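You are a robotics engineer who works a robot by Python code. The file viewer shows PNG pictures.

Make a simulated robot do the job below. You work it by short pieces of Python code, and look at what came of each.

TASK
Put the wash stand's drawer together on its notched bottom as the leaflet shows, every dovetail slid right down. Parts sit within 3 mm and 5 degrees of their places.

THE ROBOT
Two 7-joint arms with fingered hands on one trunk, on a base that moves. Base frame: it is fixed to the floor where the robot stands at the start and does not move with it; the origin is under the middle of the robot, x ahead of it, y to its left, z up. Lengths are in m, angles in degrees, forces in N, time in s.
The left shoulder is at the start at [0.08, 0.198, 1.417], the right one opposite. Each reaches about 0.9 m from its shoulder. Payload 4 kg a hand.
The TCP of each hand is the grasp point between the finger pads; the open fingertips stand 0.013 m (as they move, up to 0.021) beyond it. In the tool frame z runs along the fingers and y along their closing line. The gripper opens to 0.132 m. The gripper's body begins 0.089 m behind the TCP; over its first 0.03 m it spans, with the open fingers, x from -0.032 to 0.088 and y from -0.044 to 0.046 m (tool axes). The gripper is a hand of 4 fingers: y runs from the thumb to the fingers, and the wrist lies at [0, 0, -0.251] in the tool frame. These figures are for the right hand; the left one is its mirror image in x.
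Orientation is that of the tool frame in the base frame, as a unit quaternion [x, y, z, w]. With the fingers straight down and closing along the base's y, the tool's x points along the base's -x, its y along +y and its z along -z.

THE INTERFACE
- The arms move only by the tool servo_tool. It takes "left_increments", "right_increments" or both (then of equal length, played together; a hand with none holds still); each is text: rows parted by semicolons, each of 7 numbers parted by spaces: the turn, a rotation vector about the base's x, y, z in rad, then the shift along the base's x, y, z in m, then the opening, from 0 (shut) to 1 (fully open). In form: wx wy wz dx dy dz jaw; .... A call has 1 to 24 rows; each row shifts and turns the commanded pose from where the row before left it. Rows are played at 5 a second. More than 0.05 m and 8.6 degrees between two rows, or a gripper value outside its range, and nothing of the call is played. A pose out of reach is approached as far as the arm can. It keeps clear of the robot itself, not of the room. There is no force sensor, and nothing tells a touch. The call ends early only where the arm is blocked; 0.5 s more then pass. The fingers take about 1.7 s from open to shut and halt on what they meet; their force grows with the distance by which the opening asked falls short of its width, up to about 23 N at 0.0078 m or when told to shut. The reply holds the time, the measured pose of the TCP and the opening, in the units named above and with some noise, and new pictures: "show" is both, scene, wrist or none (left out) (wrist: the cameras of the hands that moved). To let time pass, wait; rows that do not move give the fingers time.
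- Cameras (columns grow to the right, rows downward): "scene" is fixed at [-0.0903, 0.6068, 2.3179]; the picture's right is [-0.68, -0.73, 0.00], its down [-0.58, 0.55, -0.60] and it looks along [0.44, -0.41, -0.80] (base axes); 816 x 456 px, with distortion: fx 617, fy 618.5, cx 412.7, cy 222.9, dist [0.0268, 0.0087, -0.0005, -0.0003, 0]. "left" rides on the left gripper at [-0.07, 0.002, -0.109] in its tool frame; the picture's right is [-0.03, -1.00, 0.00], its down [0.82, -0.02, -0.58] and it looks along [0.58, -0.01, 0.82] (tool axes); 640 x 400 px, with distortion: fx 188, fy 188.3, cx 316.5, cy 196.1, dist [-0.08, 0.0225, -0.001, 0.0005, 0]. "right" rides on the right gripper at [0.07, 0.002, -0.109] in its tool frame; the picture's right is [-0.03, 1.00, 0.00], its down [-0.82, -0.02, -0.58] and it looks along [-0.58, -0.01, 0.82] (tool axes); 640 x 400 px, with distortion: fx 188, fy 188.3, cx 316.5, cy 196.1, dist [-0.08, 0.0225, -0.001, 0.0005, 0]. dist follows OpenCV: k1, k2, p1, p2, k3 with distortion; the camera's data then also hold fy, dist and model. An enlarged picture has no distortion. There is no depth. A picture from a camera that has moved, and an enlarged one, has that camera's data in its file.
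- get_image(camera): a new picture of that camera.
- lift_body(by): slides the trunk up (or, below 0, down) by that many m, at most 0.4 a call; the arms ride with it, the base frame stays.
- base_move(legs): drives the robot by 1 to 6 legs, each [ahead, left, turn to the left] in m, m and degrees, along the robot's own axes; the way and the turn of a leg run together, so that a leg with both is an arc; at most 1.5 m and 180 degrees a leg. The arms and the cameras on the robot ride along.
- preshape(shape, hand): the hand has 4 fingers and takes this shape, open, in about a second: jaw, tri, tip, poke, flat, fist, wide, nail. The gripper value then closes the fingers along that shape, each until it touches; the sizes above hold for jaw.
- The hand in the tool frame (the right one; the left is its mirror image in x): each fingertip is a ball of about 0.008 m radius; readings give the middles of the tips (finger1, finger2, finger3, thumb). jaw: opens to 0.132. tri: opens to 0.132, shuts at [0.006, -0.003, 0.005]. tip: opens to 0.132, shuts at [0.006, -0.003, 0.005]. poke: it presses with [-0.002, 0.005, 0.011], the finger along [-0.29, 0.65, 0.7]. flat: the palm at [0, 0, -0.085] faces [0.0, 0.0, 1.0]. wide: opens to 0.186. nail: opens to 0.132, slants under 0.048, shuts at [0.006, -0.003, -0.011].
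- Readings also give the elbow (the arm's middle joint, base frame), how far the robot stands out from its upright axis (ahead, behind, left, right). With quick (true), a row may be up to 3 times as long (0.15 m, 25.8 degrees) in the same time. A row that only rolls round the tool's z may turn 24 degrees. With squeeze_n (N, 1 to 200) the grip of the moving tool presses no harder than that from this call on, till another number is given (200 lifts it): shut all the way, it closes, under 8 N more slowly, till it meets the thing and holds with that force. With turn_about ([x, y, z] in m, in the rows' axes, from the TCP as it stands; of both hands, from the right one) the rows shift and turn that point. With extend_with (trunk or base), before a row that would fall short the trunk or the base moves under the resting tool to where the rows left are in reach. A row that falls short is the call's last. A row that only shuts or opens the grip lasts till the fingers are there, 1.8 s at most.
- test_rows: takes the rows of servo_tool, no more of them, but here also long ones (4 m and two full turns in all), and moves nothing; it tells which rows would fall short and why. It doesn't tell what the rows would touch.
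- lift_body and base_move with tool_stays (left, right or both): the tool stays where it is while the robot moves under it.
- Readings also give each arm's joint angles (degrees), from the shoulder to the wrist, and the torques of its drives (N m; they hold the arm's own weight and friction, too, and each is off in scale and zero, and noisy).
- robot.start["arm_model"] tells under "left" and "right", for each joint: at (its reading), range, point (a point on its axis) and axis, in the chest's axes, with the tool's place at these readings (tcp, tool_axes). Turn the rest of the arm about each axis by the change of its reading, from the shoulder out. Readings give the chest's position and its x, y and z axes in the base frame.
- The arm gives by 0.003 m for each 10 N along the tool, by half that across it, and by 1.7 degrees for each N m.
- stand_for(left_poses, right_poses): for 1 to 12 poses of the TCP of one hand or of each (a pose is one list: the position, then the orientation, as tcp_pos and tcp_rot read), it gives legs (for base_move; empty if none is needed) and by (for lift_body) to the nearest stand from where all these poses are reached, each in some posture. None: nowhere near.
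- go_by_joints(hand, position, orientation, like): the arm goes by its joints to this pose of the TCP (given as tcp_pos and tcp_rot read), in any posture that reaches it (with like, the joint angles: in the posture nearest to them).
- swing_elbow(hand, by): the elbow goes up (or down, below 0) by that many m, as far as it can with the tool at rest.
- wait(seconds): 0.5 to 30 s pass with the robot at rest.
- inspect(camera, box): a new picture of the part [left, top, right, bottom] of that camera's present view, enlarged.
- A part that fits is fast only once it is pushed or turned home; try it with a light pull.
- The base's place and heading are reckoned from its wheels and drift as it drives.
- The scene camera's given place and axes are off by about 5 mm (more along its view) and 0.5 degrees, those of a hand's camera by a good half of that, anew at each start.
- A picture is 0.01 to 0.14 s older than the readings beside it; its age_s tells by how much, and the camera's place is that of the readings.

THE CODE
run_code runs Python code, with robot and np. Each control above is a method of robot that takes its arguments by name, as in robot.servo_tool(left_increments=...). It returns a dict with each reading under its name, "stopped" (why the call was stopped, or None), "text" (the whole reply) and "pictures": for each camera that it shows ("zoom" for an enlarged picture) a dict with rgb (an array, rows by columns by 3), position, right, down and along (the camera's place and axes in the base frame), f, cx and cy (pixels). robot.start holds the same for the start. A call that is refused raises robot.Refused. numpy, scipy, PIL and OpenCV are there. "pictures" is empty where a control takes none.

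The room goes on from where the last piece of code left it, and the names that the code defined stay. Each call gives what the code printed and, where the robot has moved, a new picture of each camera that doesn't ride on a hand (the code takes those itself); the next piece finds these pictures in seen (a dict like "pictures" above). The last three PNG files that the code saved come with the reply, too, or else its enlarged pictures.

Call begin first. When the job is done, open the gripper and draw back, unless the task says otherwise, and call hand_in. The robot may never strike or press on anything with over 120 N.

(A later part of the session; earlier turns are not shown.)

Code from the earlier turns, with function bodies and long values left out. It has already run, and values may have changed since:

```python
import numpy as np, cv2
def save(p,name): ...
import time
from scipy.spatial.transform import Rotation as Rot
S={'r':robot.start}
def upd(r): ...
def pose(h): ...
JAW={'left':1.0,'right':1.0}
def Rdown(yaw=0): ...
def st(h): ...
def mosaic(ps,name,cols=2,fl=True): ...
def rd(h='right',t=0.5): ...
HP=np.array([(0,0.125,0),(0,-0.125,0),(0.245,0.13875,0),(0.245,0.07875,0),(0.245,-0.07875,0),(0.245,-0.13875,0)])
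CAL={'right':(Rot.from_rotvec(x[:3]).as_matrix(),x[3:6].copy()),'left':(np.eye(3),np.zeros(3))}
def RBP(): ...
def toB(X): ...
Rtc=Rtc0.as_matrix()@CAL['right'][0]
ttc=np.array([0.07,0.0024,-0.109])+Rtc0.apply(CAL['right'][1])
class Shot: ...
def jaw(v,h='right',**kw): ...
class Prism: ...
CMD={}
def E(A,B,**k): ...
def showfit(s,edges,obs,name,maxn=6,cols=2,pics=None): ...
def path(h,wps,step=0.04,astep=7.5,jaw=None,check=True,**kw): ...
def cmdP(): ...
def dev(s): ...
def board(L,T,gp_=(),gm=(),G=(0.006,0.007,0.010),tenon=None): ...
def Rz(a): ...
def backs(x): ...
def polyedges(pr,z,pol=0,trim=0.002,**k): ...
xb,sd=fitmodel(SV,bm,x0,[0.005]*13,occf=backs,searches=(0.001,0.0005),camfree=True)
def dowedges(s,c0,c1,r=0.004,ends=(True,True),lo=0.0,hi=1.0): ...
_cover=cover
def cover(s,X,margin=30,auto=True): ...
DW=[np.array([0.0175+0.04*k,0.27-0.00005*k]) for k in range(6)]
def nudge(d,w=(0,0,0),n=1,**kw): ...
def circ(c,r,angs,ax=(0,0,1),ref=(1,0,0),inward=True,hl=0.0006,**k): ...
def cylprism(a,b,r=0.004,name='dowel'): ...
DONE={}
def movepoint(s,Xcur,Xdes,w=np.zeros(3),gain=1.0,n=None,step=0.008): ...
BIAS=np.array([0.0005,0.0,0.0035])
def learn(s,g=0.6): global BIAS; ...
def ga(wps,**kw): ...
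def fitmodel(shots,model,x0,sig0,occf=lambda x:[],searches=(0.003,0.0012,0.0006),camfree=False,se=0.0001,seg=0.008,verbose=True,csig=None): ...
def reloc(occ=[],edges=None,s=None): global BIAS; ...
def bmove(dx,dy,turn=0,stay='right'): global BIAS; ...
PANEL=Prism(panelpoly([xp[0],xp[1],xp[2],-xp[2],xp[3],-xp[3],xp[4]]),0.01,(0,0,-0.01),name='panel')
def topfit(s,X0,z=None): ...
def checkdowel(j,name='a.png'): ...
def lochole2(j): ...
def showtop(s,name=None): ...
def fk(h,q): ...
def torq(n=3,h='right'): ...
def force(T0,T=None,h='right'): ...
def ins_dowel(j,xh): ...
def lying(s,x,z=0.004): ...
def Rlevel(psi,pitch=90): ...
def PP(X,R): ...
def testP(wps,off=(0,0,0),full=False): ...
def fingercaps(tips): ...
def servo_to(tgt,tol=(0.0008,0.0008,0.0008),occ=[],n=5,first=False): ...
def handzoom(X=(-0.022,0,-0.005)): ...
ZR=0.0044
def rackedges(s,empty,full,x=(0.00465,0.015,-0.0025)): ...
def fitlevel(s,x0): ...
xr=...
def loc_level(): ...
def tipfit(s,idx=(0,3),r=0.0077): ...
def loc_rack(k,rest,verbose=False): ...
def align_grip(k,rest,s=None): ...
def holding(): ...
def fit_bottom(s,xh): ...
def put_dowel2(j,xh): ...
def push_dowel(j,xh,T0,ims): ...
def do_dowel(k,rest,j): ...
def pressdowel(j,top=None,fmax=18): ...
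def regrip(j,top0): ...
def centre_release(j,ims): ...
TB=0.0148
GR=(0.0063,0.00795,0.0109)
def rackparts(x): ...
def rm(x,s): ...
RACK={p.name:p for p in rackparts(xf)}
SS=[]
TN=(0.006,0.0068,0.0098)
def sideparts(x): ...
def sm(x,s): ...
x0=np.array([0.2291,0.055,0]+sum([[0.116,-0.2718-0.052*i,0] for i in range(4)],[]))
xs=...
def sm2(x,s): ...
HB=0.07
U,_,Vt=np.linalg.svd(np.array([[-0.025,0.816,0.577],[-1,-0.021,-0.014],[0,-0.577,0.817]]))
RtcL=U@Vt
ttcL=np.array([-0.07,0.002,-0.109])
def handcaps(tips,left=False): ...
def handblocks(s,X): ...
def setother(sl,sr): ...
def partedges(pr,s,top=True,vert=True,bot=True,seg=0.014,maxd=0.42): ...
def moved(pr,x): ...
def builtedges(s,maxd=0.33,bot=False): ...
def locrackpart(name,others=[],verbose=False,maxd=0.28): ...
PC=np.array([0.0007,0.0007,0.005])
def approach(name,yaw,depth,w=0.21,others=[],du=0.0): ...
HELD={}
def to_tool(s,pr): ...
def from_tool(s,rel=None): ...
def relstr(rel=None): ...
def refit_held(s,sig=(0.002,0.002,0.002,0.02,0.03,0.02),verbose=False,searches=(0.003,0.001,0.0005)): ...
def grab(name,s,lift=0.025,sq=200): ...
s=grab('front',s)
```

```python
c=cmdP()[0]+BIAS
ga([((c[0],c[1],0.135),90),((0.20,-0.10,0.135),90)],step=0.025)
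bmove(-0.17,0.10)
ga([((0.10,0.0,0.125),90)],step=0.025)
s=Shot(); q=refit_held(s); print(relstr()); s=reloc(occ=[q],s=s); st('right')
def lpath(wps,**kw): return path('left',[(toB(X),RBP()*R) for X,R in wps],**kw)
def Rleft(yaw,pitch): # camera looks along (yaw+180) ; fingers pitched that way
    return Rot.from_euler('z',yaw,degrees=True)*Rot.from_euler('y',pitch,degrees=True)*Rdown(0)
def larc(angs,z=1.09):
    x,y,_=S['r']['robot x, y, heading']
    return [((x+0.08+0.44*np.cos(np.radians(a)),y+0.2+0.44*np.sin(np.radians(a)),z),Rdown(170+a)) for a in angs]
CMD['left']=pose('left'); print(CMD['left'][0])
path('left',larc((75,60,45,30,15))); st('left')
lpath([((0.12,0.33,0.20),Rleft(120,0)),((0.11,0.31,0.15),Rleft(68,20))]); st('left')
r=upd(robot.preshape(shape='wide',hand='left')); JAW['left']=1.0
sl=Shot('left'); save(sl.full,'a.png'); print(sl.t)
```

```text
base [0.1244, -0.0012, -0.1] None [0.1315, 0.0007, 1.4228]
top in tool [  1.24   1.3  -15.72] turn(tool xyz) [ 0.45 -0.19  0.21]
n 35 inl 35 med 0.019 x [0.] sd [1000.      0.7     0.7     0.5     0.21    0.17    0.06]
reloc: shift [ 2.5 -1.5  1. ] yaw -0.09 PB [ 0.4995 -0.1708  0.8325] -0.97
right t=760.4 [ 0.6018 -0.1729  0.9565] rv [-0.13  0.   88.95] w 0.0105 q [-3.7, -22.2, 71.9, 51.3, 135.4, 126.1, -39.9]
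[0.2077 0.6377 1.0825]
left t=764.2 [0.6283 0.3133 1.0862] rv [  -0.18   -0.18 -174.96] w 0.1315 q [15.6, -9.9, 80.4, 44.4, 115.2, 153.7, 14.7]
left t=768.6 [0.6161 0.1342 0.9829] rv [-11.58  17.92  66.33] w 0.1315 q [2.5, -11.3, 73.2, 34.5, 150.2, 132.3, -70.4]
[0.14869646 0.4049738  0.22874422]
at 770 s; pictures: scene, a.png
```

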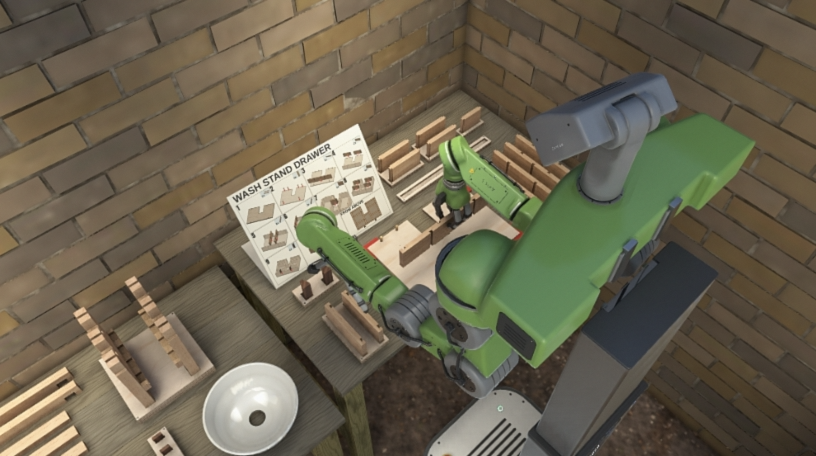

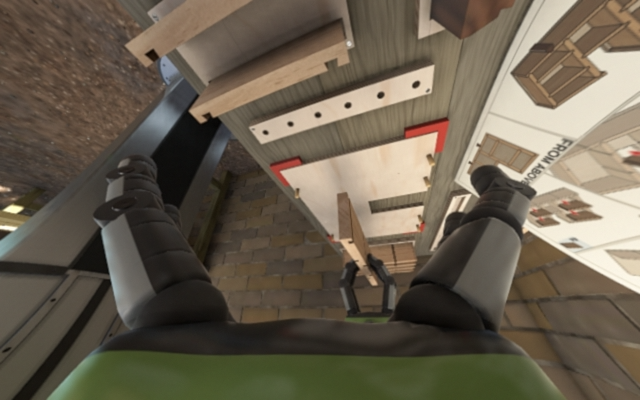

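```python
def dowelmarks(s):
    o=[]
    for k,p in DONE.items():
        if k.startswith('dowel') and np.linalg.norm(p.t-s.t0)<0.45 and getattr(p,'free',True):
            a=p.w([0,0,p.h-0.0013]); o+=[dict(e,own=k) for e in dowedges(s,p.w([0,0,0.003]),a,0.00393,ends=(False,False))]
    return o
def locleft(sl,occ,first=False):
    m=builtedges(sl,0.62)+rackedges(sl,range(6),[],xr)
    fitmodel([sl],lambda x,s:m,[0],[1],occf=lambda x:list(DONE.values())+list(RACK.values())+occ,searches=(0.008,0.004,0.0015,0.0006) if first else (0.003,0.001),camfree=True,csig=[0.008]*3+[0.004]*3 if first else [0.002]*3+[0.0012]*3,verbose=first)
    sl.m=m; sl.ob=fitmodel.OB[0]
    if first:
        dR,dt=CAL['left']; CAL['left']=(dR@(sl.R0.T@sl.R),dt+dR@(sl.R0.T@(sl.t-sl.t0))); print('left cal',np.degrees(Rot.from_matrix(CAL['left'][0]).as_rotvec()).round(2),(CAL['left'][1]*1000).round(1))
def errstr(q,G):
    w=np.degrees(Rot.from_matrix(q.R@G.R.T).as_rotvec()); L=q.poly[:,0].max()
    e=[(q.w([u,0,0])-G.w([u,0,0]))*1000 for u in (-L,L)]
    return 'bottom %s turn %s ends %s %s'%(((q.t-G.t)*1000).round(2),w.round(2),e[0].round(1),e[1].round(1))
def look(left=True,first=False,verbose=False,maxl=0.55):
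    sr=Shot(); q0=from_tool(sr); shots=[sr]
    wr=builtedges(sr,0.30)
    fitmodel([sr],lambda x,s:wr,[0],[1],occf=lambda x:list(DONE.values())+[q0],searches=(0.003,0.001),camfree=True,verbose=False)
    q0=refit_held(sr,searches=(0.002,0.0008))
    W={'right':wr}
    if left:
        sl=Shot('left',settle=0); setother(sl,sr); locleft(sl,[q0],first); shots.append(sl); W['left']=sl.m
    def cov(s,X,margin=30,auto=True): return _cover(s,X,margin,auto and s in shots)
    global cover
    old=cover; cover=cov
    try:
        m=lambda x,s: W[s.cam]+partedges(moved(q0,x),s,maxd=0.42 if s.cam=='right' else maxl)
        x,sd=fitmodel(shots,m,np.zeros(6),[0.002]*3+[0.01]*3,occf=lambda x:list(DONE.values())+[moved(q0,x)]+([] if not left else list(RACK.values())),searches=(0.0015,0.0006),camfree=True,verbose=verbose)
    finally: cover=old
    q=moved(q0,x); q=Prism(q.poly,q.h,q.t,q.R,q.name); HELD['rel']=to_tool(sr,q)
    for s,o in zip(shots,fitmodel.OB): s.m=m(x,s); s.ob=o
    look.shots=shots; look.sd=sd; look.n=[(len(o),round(float(np.median(np.abs(r)))*1000,3)) for o,r in zip(fitmodel.OB,fitmodel.res)]
    return q,sr
def steer(sr,q,G,dz,gain=1.0,rgain=1.0,step=0.008,off=(0,0,0)):
    w=Rot.from_matrix(G.R@q.R.T).as_rotvec()*rgain
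    des=G.t+[0,0,dz]+np.array(off); d=des-q.t; d[:2]*=gain
    movepoint(sr,q.t,q.t+d,w,step=step)
def goal(x,y,yaw): return Prism(HELD['poly'],HB,(x,y,0),Rz(np.radians(yaw)),HELD['name'])
G=goal(0,0,90)
sr=Shot(); q=refit_held(sr); steer(sr,q,G,0.045,step=0.02)
t=time.time(); q,sr=look(first=True,verbose=True); print(errstr(q,G),relstr(),look.n,time.time()-t,[len(s.z) for s in look.shots])
sl=look.shots[1]; showfit(sl,sl.m,sl.ob,'a.png',6); showfit(sr,sr.m,sr.ob,'b.png',4)
```

```text
n 208 inl 202 med 0.033 x [0.] sd [1000.      0.17    0.21    0.11    0.06    0.03    0.07]
left cal [-0.19  0.06 -0.11] [1.7 2.6 3. ]
n 387 inl 373 med 0.036 x [-0.14 -0.44  0.03 -0.96  4.5   2.09] sd [0.05 0.12 0.06 0.37 0.67 0.35 0.64 0.6  0.42 0.11 0.15 0.13 0.17 0.21 0.1  0.06 0.03 0.06]
bottom [-1.64 -0.34 43.43] turn [0.13 0.35 0.2 ] ends [-1.  -0.3 43. ] [-2.3 -0.3 43.9] top in tool [  1.06   0.76 -15.79] turn(tool xyz) [-0.32 -0.14 -0.19] [(73, 0.034), (314, 0.037)] 30.687022924423218 [12, 13]
at 773 s; pictures: scene, a.png, b.png
```

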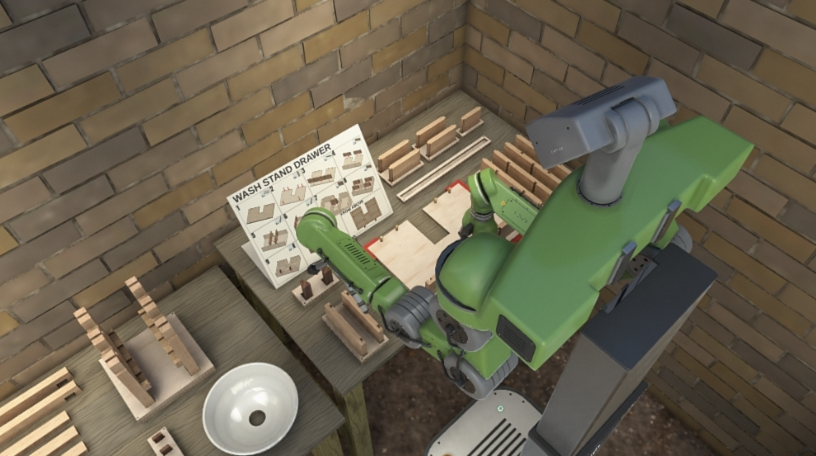

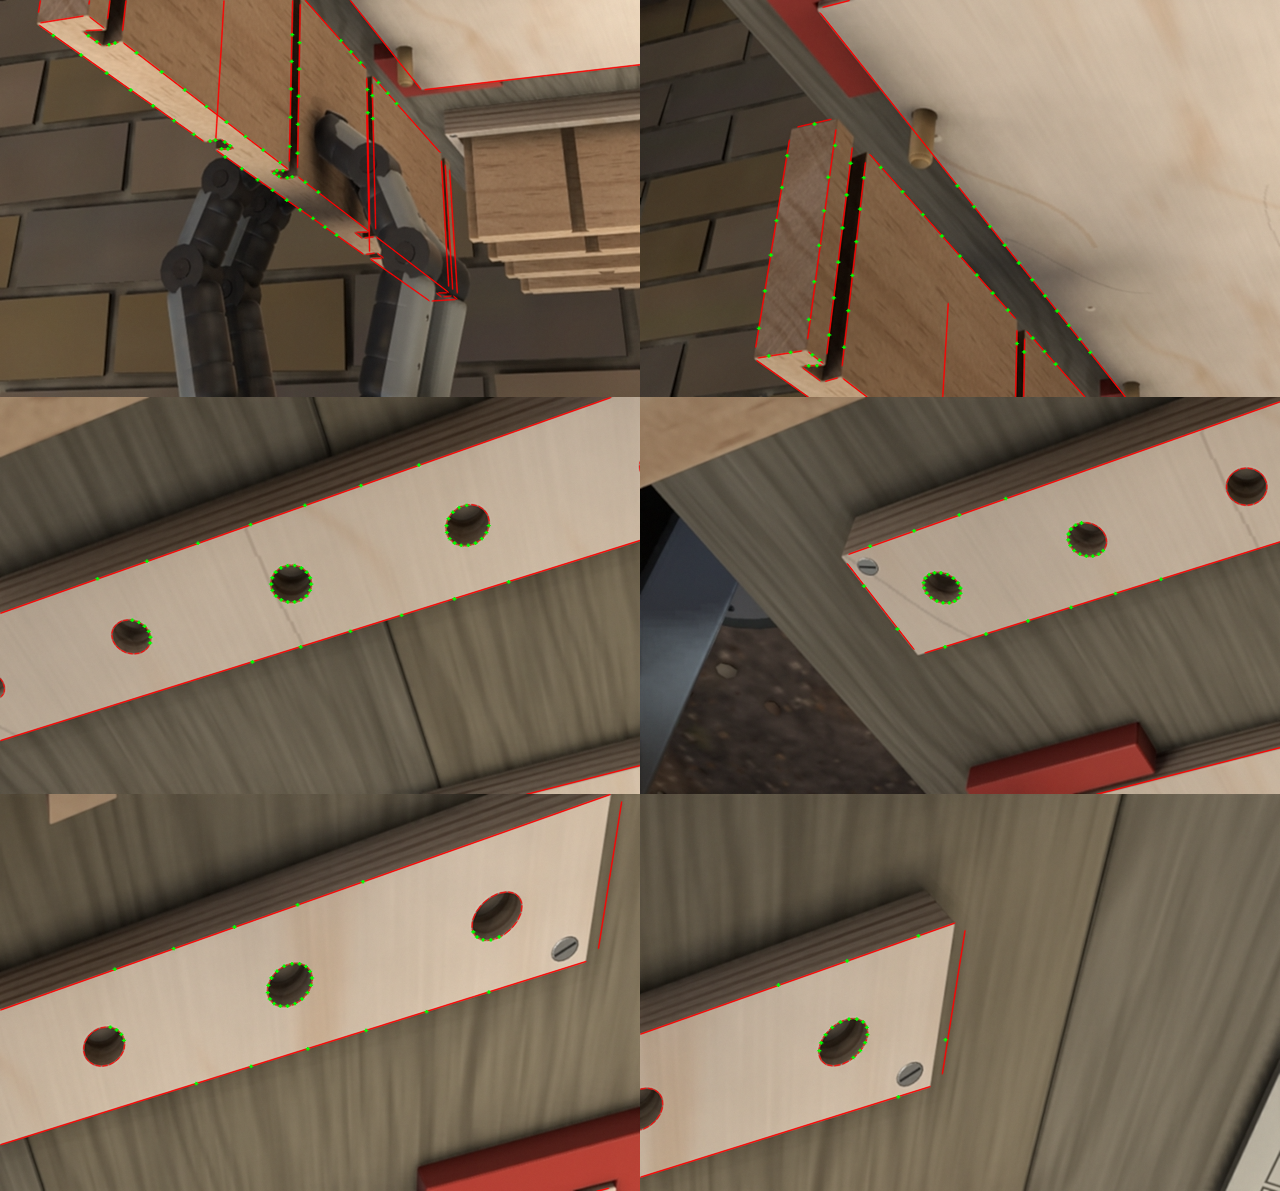

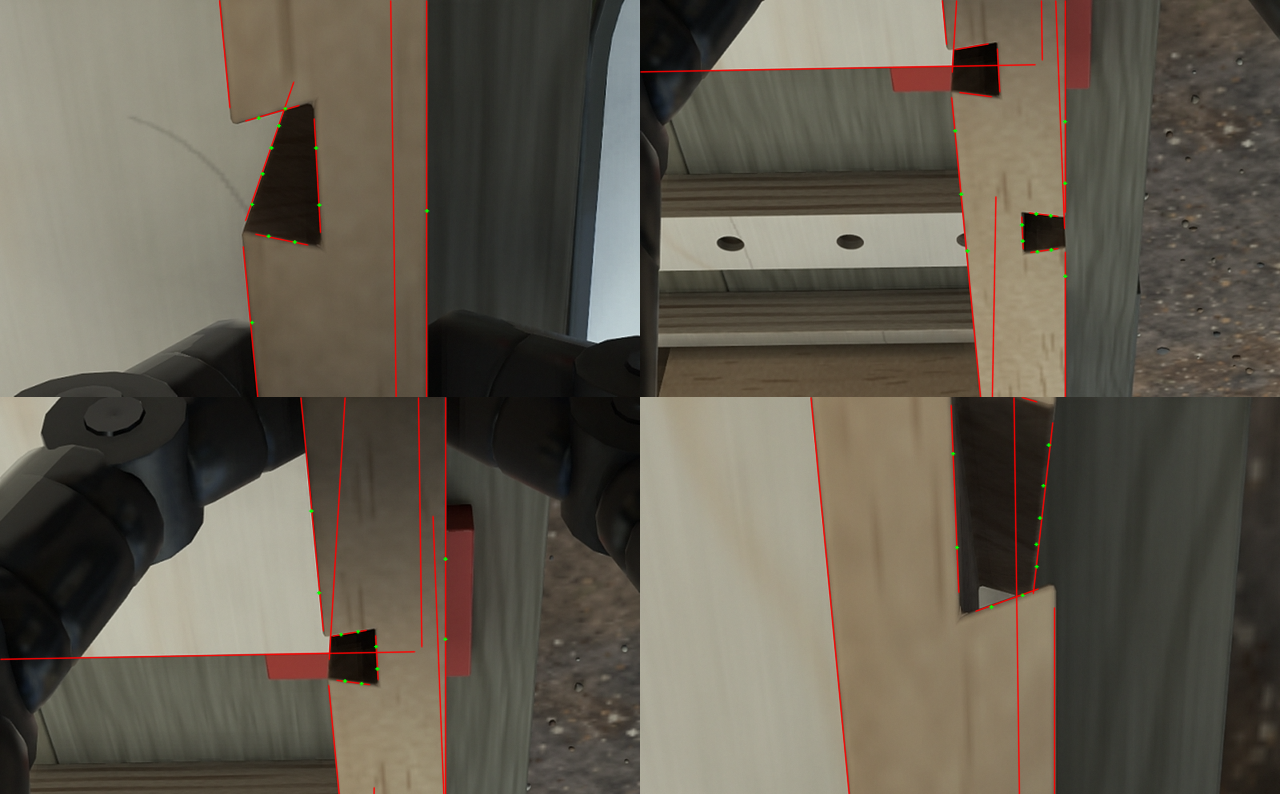

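```python
def rackedges(s,empty,full,x=None):
    o=[]
    for k in empty: o+=circ((*DW[k],ZR),0.00452,range(0,360,30),pol=1,inward=False,minG=0.02)
    o+=polyedges(Prism([(-0.0002,0.27-0.0159),(0.2352,0.26975-0.0159),(0.2352,0.26975+0.0159),(-0.0002,0.27+0.0159)],0.001,(0,0,ZR-0.001),name='rack'),0.001,pol=1,seg=0.02)
    return o
off=(-0.0001,-0.0004,0)
steer(sr,q,G,0.0225,off=off)
for i in range(4):
    q,sr=look(left=(i==0)); print(errstr(q,G),look.n)
    e=q.t-G.t-off; w=Rot.from_matrix(q.R@G.R.T).as_rotvec()
    if np.linalg.norm(e[:2])<0.0006 and abs(w[2])<0.003: break
    steer(sr,q,G,0.022,gain=0.55,rgain=0.8,off=off)
sl=Shot('left',0); mosaic([sl.zoom((0,0.125,0.03)),sl.zoom((0,-0.125,0.03))],'a.png')
```

```text
bottom [-1.18 -0.47 22.81] turn [0.12 0.37 0.19] ends [-0.6 -0.5 22.4] [-1.8 -0.5 23.2] [(75, 0.034), (264, 0.039)]
bottom [-0.04 -0.45 21.87] turn [-0.13  0.1   0.05] ends [ 0.1 -0.5 22.3] [-0.2 -0.5 21.4] [(75, 0.027)]
at 776 s; pictures: scene, a.png
```

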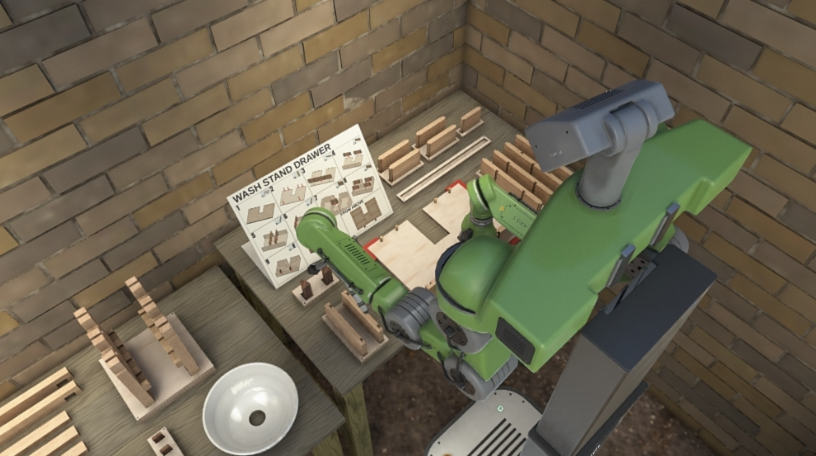

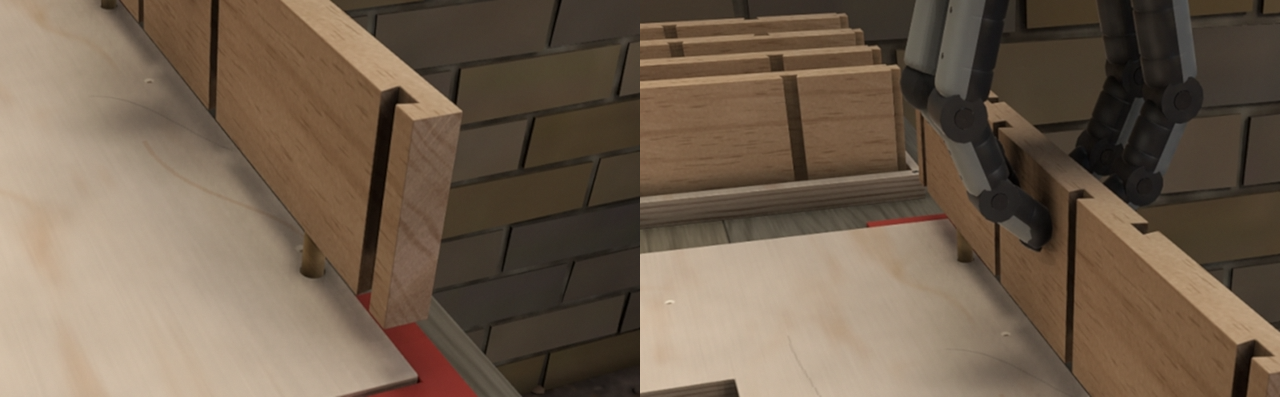

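```python
T0=torq()
def wrench(T0,T=None,h='right'):
    T=torq(2,h) if T is None else T
    tcp,pts,axs=fk(h,S['r'][h+'_joint angles']); J=np.c_[np.cross(axs,tcp-pts),axs]
    A=np.r_[J/np.array([0.15,0.25,0.2,0.15,0.05,0.05,0.05])[:,None],np.diag([0.02,0.02,0.02,1,1,1])]
    return np.linalg.lstsq(A,np.r_[-(np.array(T)-T0)/np.array([0.15,0.25,0.2,0.15,0.05,0.05,0.05]),np.zeros(6)],rcond=None)[0]
for i in range(4):
    e=q.t-G.t-off
    nudge((-e[0]*0.3,-e[1]*0.3,-0.0025)); W=wrench(T0); q,sr=look(left=False); print(errstr(q,G),'W',W.round(2))
    if W[2]>14: break
sl=Shot('left',0); mosaic([sl.zoom((0,0.125,0.03)),sl.zoom((0,-0.125,0.03))],'a.png'); print(relstr())
```

```text
bottom [ 0.31  0.12 20.04] turn [-0.2   0.15 -0.18] ends [-0.3  0.1 20.7] [ 0.9  0.1 19.4] W [-0.08  0.18  0.09 -0.03 -0.04 -0.01]
bottom [-0.61 -0.53 17.45] turn [-0.14 -0.04 -0.15] ends [-1.1 -0.5 17.9] [-0.1 -0.5 17. ] W [ 0.41  0.41 -0.1  -0.01  0.03 -0.02]
bottom [-0.29 -0.32 14.49] turn [ 0.18 -0.23  0.04] ends [-0.2 -0.3 13.9] [-0.4 -0.3 15.1] W [ 0.28  1.08  0.15 -0.04 -0.1   0.02]
bottom [-0.2  -0.37 11.61] turn [ 0.08 -0.08 -0.09] ends [-0.5 -0.4 11.3] [ 0.1 -0.4 11.9] W [ 0.4   0.84  0.08 -0.01 -0.04 -0.  ]
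top in tool [  1.3    0.82 -15.77] turn(tool xyz) [-0.23 -0.33  0.01]
at 786 s; pictures: scene, a.png
```

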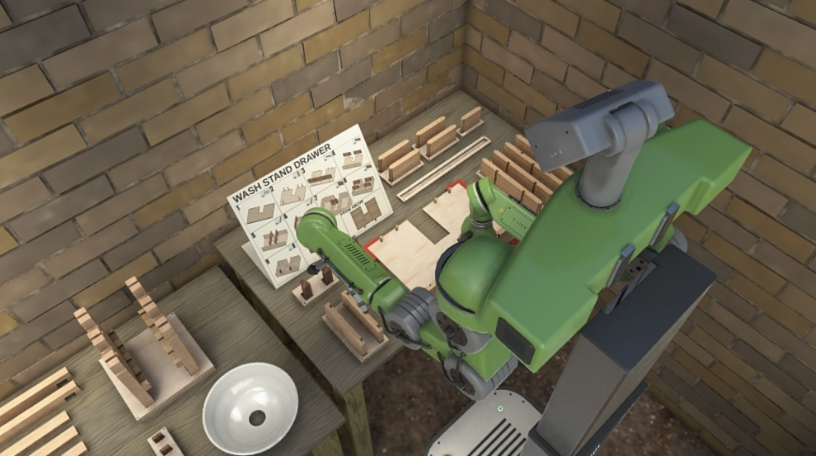

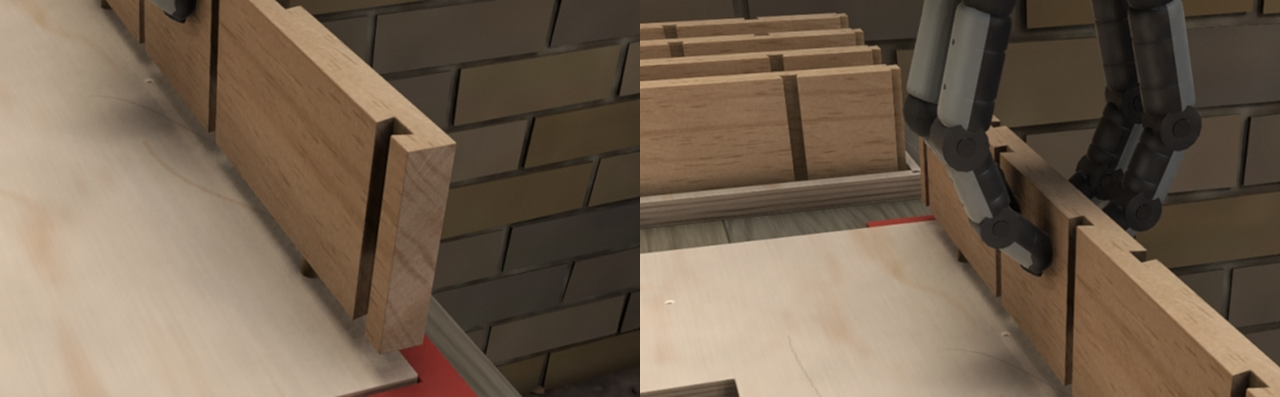

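```python
def descend(G,T0,q,nmax=10,dz=0.003,fmax=22,off=(0,0,0),g=0.3):
    for i in range(nmax):
        e=q.t-G.t-np.array(off); w=np.degrees(Rot.from_matrix(G.R@q.R.T).as_rotvec())*0.4
        nudge((-e[0]*g,-e[1]*g,-dz),w if np.linalg.norm(w)>0.1 else (0,0,0),n=max(1,int(dz/0.003))); W=wrench(T0); q,sr=look(left=False); print(errstr(q,G),'W',W.round(1),'slip',round(-(HELD['rel'][1]+HELD['rel'][0]@[0,0,HB])[2]*1000,1))
        if W[2]>fmax or q.t[2]<0.0003 and W[2]>10: break
    return q,sr
q,sr=descend(G,T0,q,9)
sl=Shot('left',0); mosaic([sl.zoom((0,0.125,0.03)),sl.zoom((0,-0.125,0.03))],'a.png'); print(relstr())
```

```text
bottom [-0.35 -0.32  8.91] turn [ 0.07 -0.31  0.02] ends [-0.3 -0.3  8.7] [-0.4 -0.3  9.1] W [ 1.4  0.9  0.4 -0.1  0.2  0. ] slip 15.8
bottom [ 0.18 -0.25  5.76] turn [-0.18  0.29 -0.  ] ends [ 0.2 -0.2  6.3] [ 0.2 -0.2  5.2] W [-1.2  0.2  0.1  0.1 -0.2  0. ] slip 15.8
bottom [ 0.1  -0.25  3.37] turn [-0.03  0.06  0.11] ends [ 0.5 -0.3  3.5] [-0.3 -0.3  3.3] W [-0.1  0.3  0.   0.  -0.  -0. ] slip 15.8
bottom [0.09 0.21 0.19] turn [-0.04  0.18  0.09] ends [0.4 0.2 0.3] [-0.2  0.2  0.1] W [-0.6 -0.4  0.6 -0.  -0.1 -0. ] slip 15.8
bottom [0.17 0.08 0.16] turn [-0.02  0.47  0.03] ends [0.3 0.1 0.2] [0.1 0.1 0.1] W [-2.5  0.7  7.4 -0.1 -0.1 -0. ] slip 16.0
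bottom [0.02 0.14 0.22] turn [-0.07  0.71  0.02] ends [0.1 0.1 0.5] [-0.   0.1 -0. ] W [-3.7 -1.7 14.8 -0.1  0.   0.1] slip 16.4
top in tool [  1.32   0.55 -16.39] turn(tool xyz) [-1.72 -0.04 -0.28]
at 798 s; pictures: scene, a.png
```

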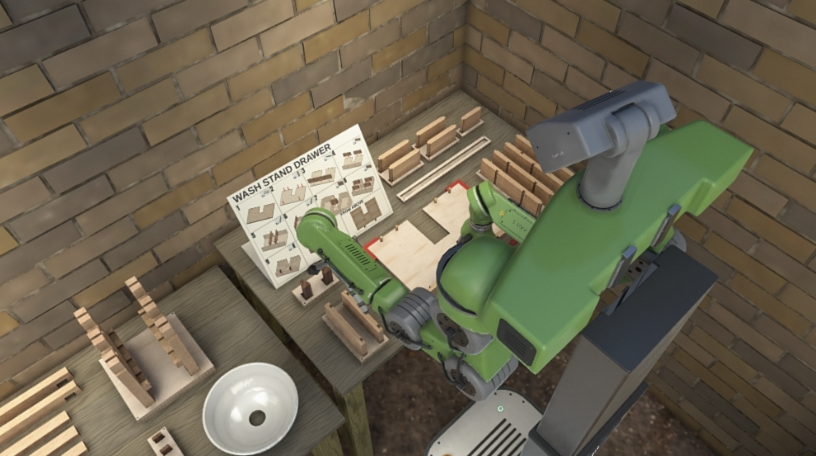

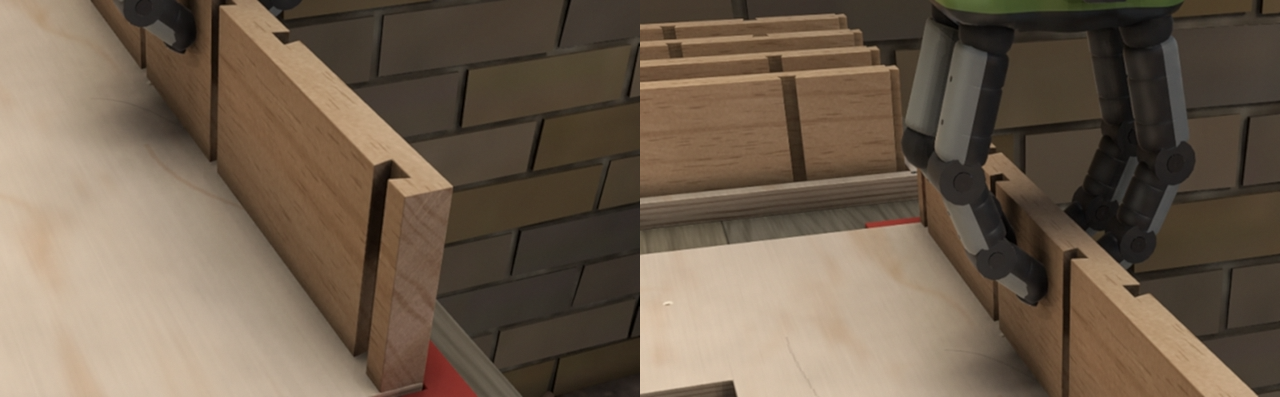

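```python
def measure_built(names,shots,verbose=True,sig=(0.0015,0.0015,0.001,0.01,0.01,0.005)):
    base=[DONE[k] for k in names]
    def cov(s,X,margin=30,auto=True): return _cover(s,X,margin,auto and s in live)
    live=[s for s in shots if getattr(s,'live',True)]
    global cover
    old=cover; cover=cov
    try:
        def parts(x): return [moved(b,x[6*i:6*i+6]) for i,b in enumerate(base)]
        Wd={}
        for s in shots:
            md=0.33 if s.cam=='right' else 0.6
            Wd[id(s)]=polyedges(PANEL,0.01,seg=0.014,maxd=md,minG=0.03)+(rackedges(s,range(6),[]) if s.cam=='left' else [])+sum([polyedges(p,p.h,trim=0.0012,seg=0.016,maxd=md) for k,p in DONE.items() if k not in names and not k.startswith('dowel')],[])
        m=lambda x,s: Wd[id(s)]+sum([partedges(p,s,bot=False,maxd=0.35 if s.cam=='right' else 0.6) for p in parts(x)],[])
        x,sd=fitmodel(shots,m,np.zeros(6*len(base)),list(sig)*len(base),occf=lambda x:[p for k,p in DONE.items() if k not in names]+parts(x)+list(RACK.values()),searches=(0.003,0.0012,0.0005),camfree=True,verbose=False,csig=[0.0015]*3+[0.001]*3)
    finally: cover=old
    for s,o in zip(shots,fitmodel.OB): s.m=m(x,s); s.ob=o
    for i,q in enumerate(parts(x)):
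        DONE[q.name]=Prism(q.poly,q.h,q.t,q.R,q.name)
        if verbose: print(q.name,errstr(q,GOAL[q.name]),'sd',(sd[6*i:6*i+3]*1000).round(2),np.degrees(sd[6*i+3:6*i+6]).round(2))
    if verbose: print([(len(o),round(float(np.median(np.abs(r)))*1000,3)) for o,r in zip(fitmodel.OB,fitmodel.res)])
GOAL={}
def release(G,q,up=0.0035,w=0.21,lat=(0,0),rise=0.05):
    nudge((lat[0],lat[1],up)); jaw(w); nudge((0,0,rise),n=5)
    GOAL[q.name]=G; DONE[q.name]=Prism(q.poly,q.h,q.t,q.R,q.name); HELD.clear()
def both():
    sr=Shot(); sl=Shot('left',0); setother(sl,sr); return [sr,sl]
release(G,q,lat=(-0.0015,0),w=0.24); del DONE['dowel0'],DONE['dowel1']
DONE['dowel0']=cylprism(HP[0]+[0,0,0.019],HP[0],name='dowel0'); DONE['dowel1']=cylprism(HP[1]+[0,0,0.019],HP[1],name='dowel1')
sh=both(); measure_built(['front'],sh); showfit(sh[1],sh[1].m,sh[1].ob,'a.png',4); save(sh[0].full,'b.png')
```

```text
front bottom [ 0.3  -0.2   0.05] turn [0.02 0.11 0.13] ends [ 0.7 -0.2 -0. ] [-0.1 -0.2  0.1] sd [0.05 0.08 0.08] [0.02 0.05 0.02]
[(103, 0.039), (241, 0.036)]
at 802 s; pictures: scene, a.png, b.png
```

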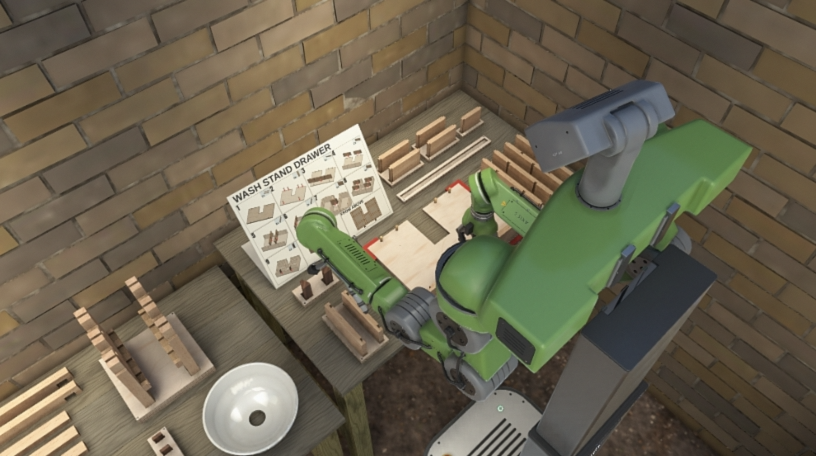

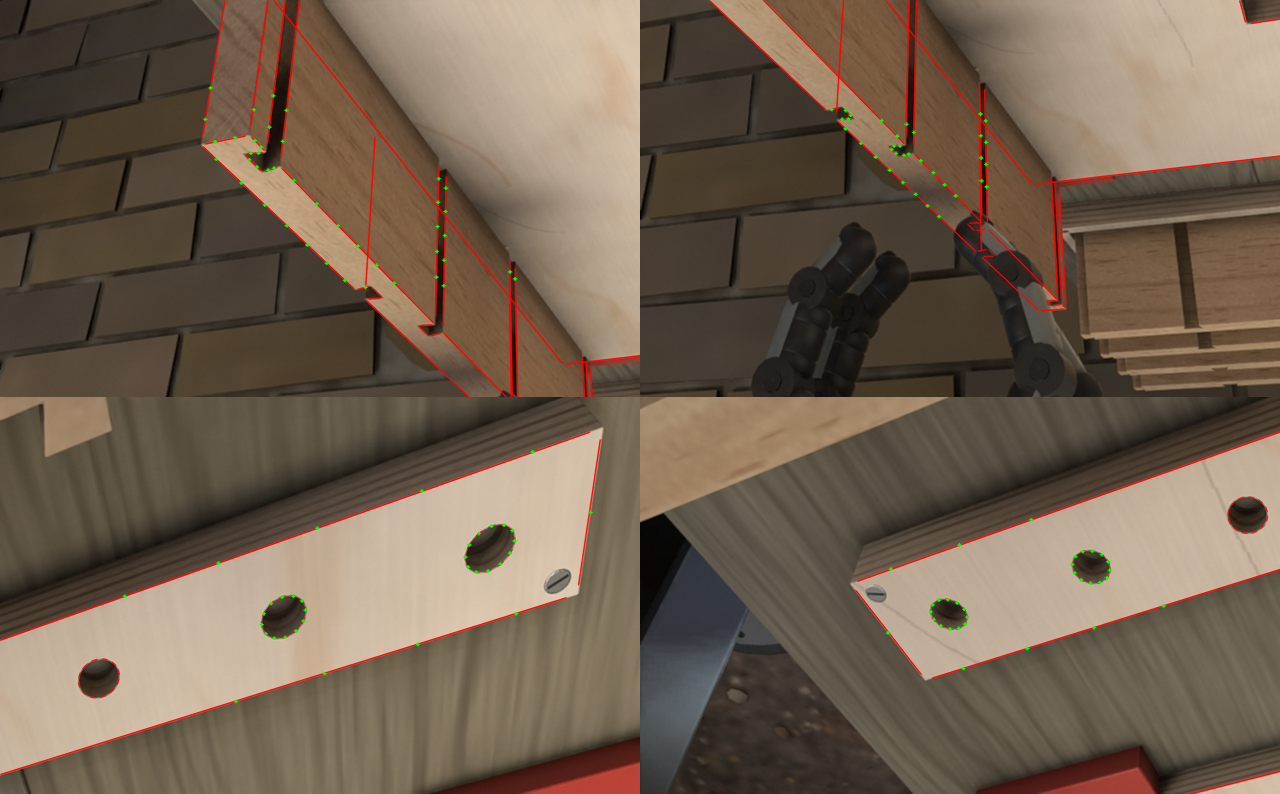

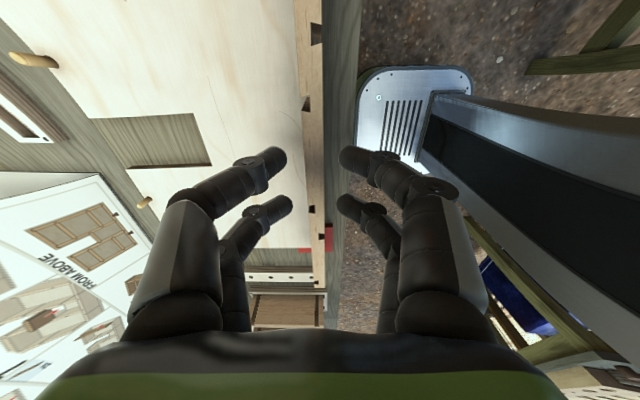

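```python
def park_left(angs=(20,40,60,70)):
    lpath([((0.12,0.33,0.21),Rleft(120,0))]); path('left',larc(angs))
park_left(); st('left')
ga([((0.10,0.05,0.15),90)])
bmove(0.08,0.05); s=reloc(edges=None if False else builtedges(Shot()))
ga([((0.10,0.20,0.15),135),((0.08,0.3,0.14),180)])
s=approach('back0',180,0.016,w=0.2,others=['back1']); save(s.full,'a.png'); st('right')
```

```text
left t=809.0 [0.3552 0.6128 1.0883] rv [  -0.14   -0.55 -119.74] w 0.1859 q [70.8, -7.6, 79.8, 42.6, 115.1, 154.0, 14.4]
base [0.2118, 0.0501, -0.2] None [0.2119, 0.0508, 1.4244]
n 51 inl 51 med 0.031 x [0.] sd [1000.      0.41    0.61    0.26    0.17    0.1     0.07]
reloc: shift [-1.1  0.8  1.4] yaw 0.17 PB [ 0.5006 -0.1714  0.8325] -1.13
hover (array([-1.98023469, -1.60737688, -0.00107225]), array([-0.01154964,  0.097515  , -0.051333  ])) 57 [0.11 0.13 0.09]
  grip err (tool) [ 1.85 -0.15  0.42] [-0.    0.11 -0.04] 54
  grip err (tool) [ 0.78 -0.31  0.04] [-0.04  0.04 -0.05] 55
right t=824.3 [0.5802 0.1745 0.8844] rv [  0.18   0.18 178.97] w 0.0256 q [-48.1, -5.9, 51.1, 46.9, 143.3, 112.3, -77.6]
at 824 s; pictures: scene, a.png
```

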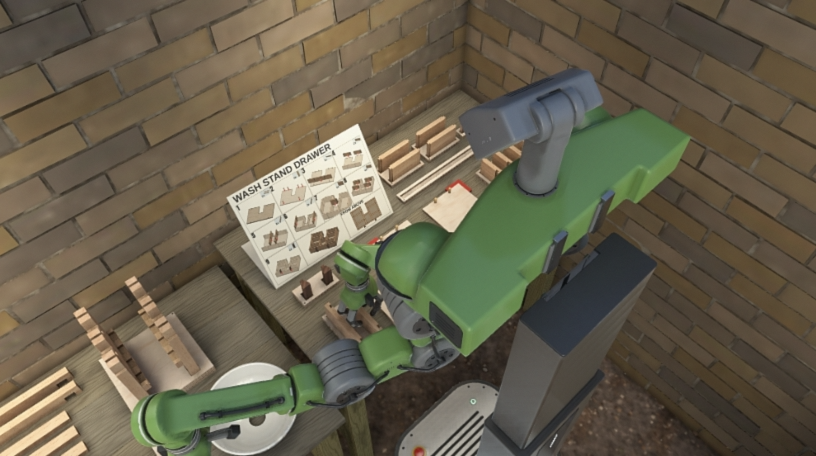

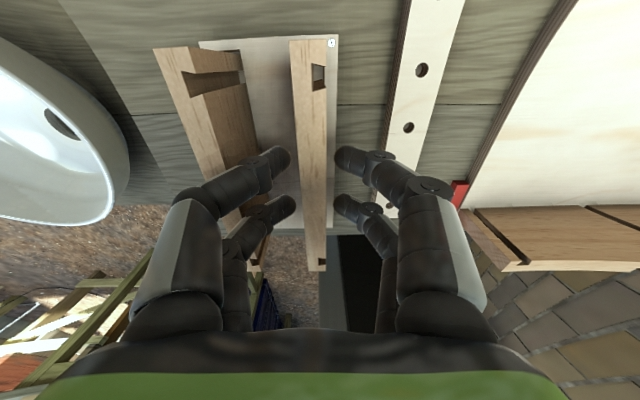

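```python
s=grab('back0',s); showfit(s,s.hm,s.hob,'b.png',4)
def carry(G,zb,via=[],step=0.03,ztr=0.09):
    """lift the held part's bottom to ztr, go by via (x,y,yaw) and stop with its bottom zb over the goal"""
    R,t=HELD['rel']; Rt=Rot.from_matrix(G.R@R.T); pt=G.t-Rt.apply(t); zt=pt[2]+ztr; c=cmdP()[0]+BIAS
    ga([((c[0],c[1],zt),)]+[((x,y,zt),yaw) for x,y,yaw in via]+[((pt[0],pt[1],zt),Rt),(pt+[0,0,zb],Rt)],step=step,astep=6)
G=goal(0.245,-0.10875,-90)
print(G.w([0,-0.01,0])-G.t)
carry(G,0.04,via=[(0.12,0.2,135),(0.2,0.0,90)]); st('right')
q,sr=look(left=False,verbose=True); learn(sr); print(errstr(q,G),relstr(),look.n); save(sr.full,'a.png'); showfit(sr,sr.m,sr.ob,'c.png',6)
```

```text
before top in tool [ -0.08   1.02 -11.04] turn(tool xyz) [ 0.04  0.04 -0.05]
0.0116 [[0.0175, 0.0131, 0.0045], [-0.0184, 0.0124, 0.0046], [-0.0173, -0.0118, 0.0039], [0.0189, -0.0123, 0.0039]]
F [ 0.2 -0.  -1.3]
F [ 0.2  0.3 -1.5]
n 39 inl 39 med 0.045 x [ 0.2  -0.32 -1.67  7.35 -1.01 12.13] sd [ 0.1   0.43  0.18 12.48  2.49  0.41]
after top in tool [  0.15   0.95 -12.7 ] turn(tool xyz) [ 0.46 -0.01  0.64]
[-0.01  0.    0.  ]
right t=837.8 [ 0.7452 -0.2861  0.9316] rv [ 0.25  0.25 89.51] w 0.0116 q [16.7, 4.7, 46.5, 46.6, 138.3, 121.3, -57.9]
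n 65 inl 63 med 0.023 x [-0.11 -0.09 -0.09  0.97  0.05 -0.42] sd [0.37 0.13 0.3  2.49 8.48 0.62 0.85 0.96 0.46 0.28 0.19 0.26]
bottom [ 0.63 -0.44 40.68] turn [ 0.23 -0.23  0.26] ends [ 0.3 -0.4 41. ] [ 1.  -0.4 40.4] top in tool [ -0.04   0.78 -12.43] turn(tool xyz) [ 0.53 -0.2   0.25] [(65, 0.023)]
at 838 s; pictures: scene, b.png, a.png, c.png
```

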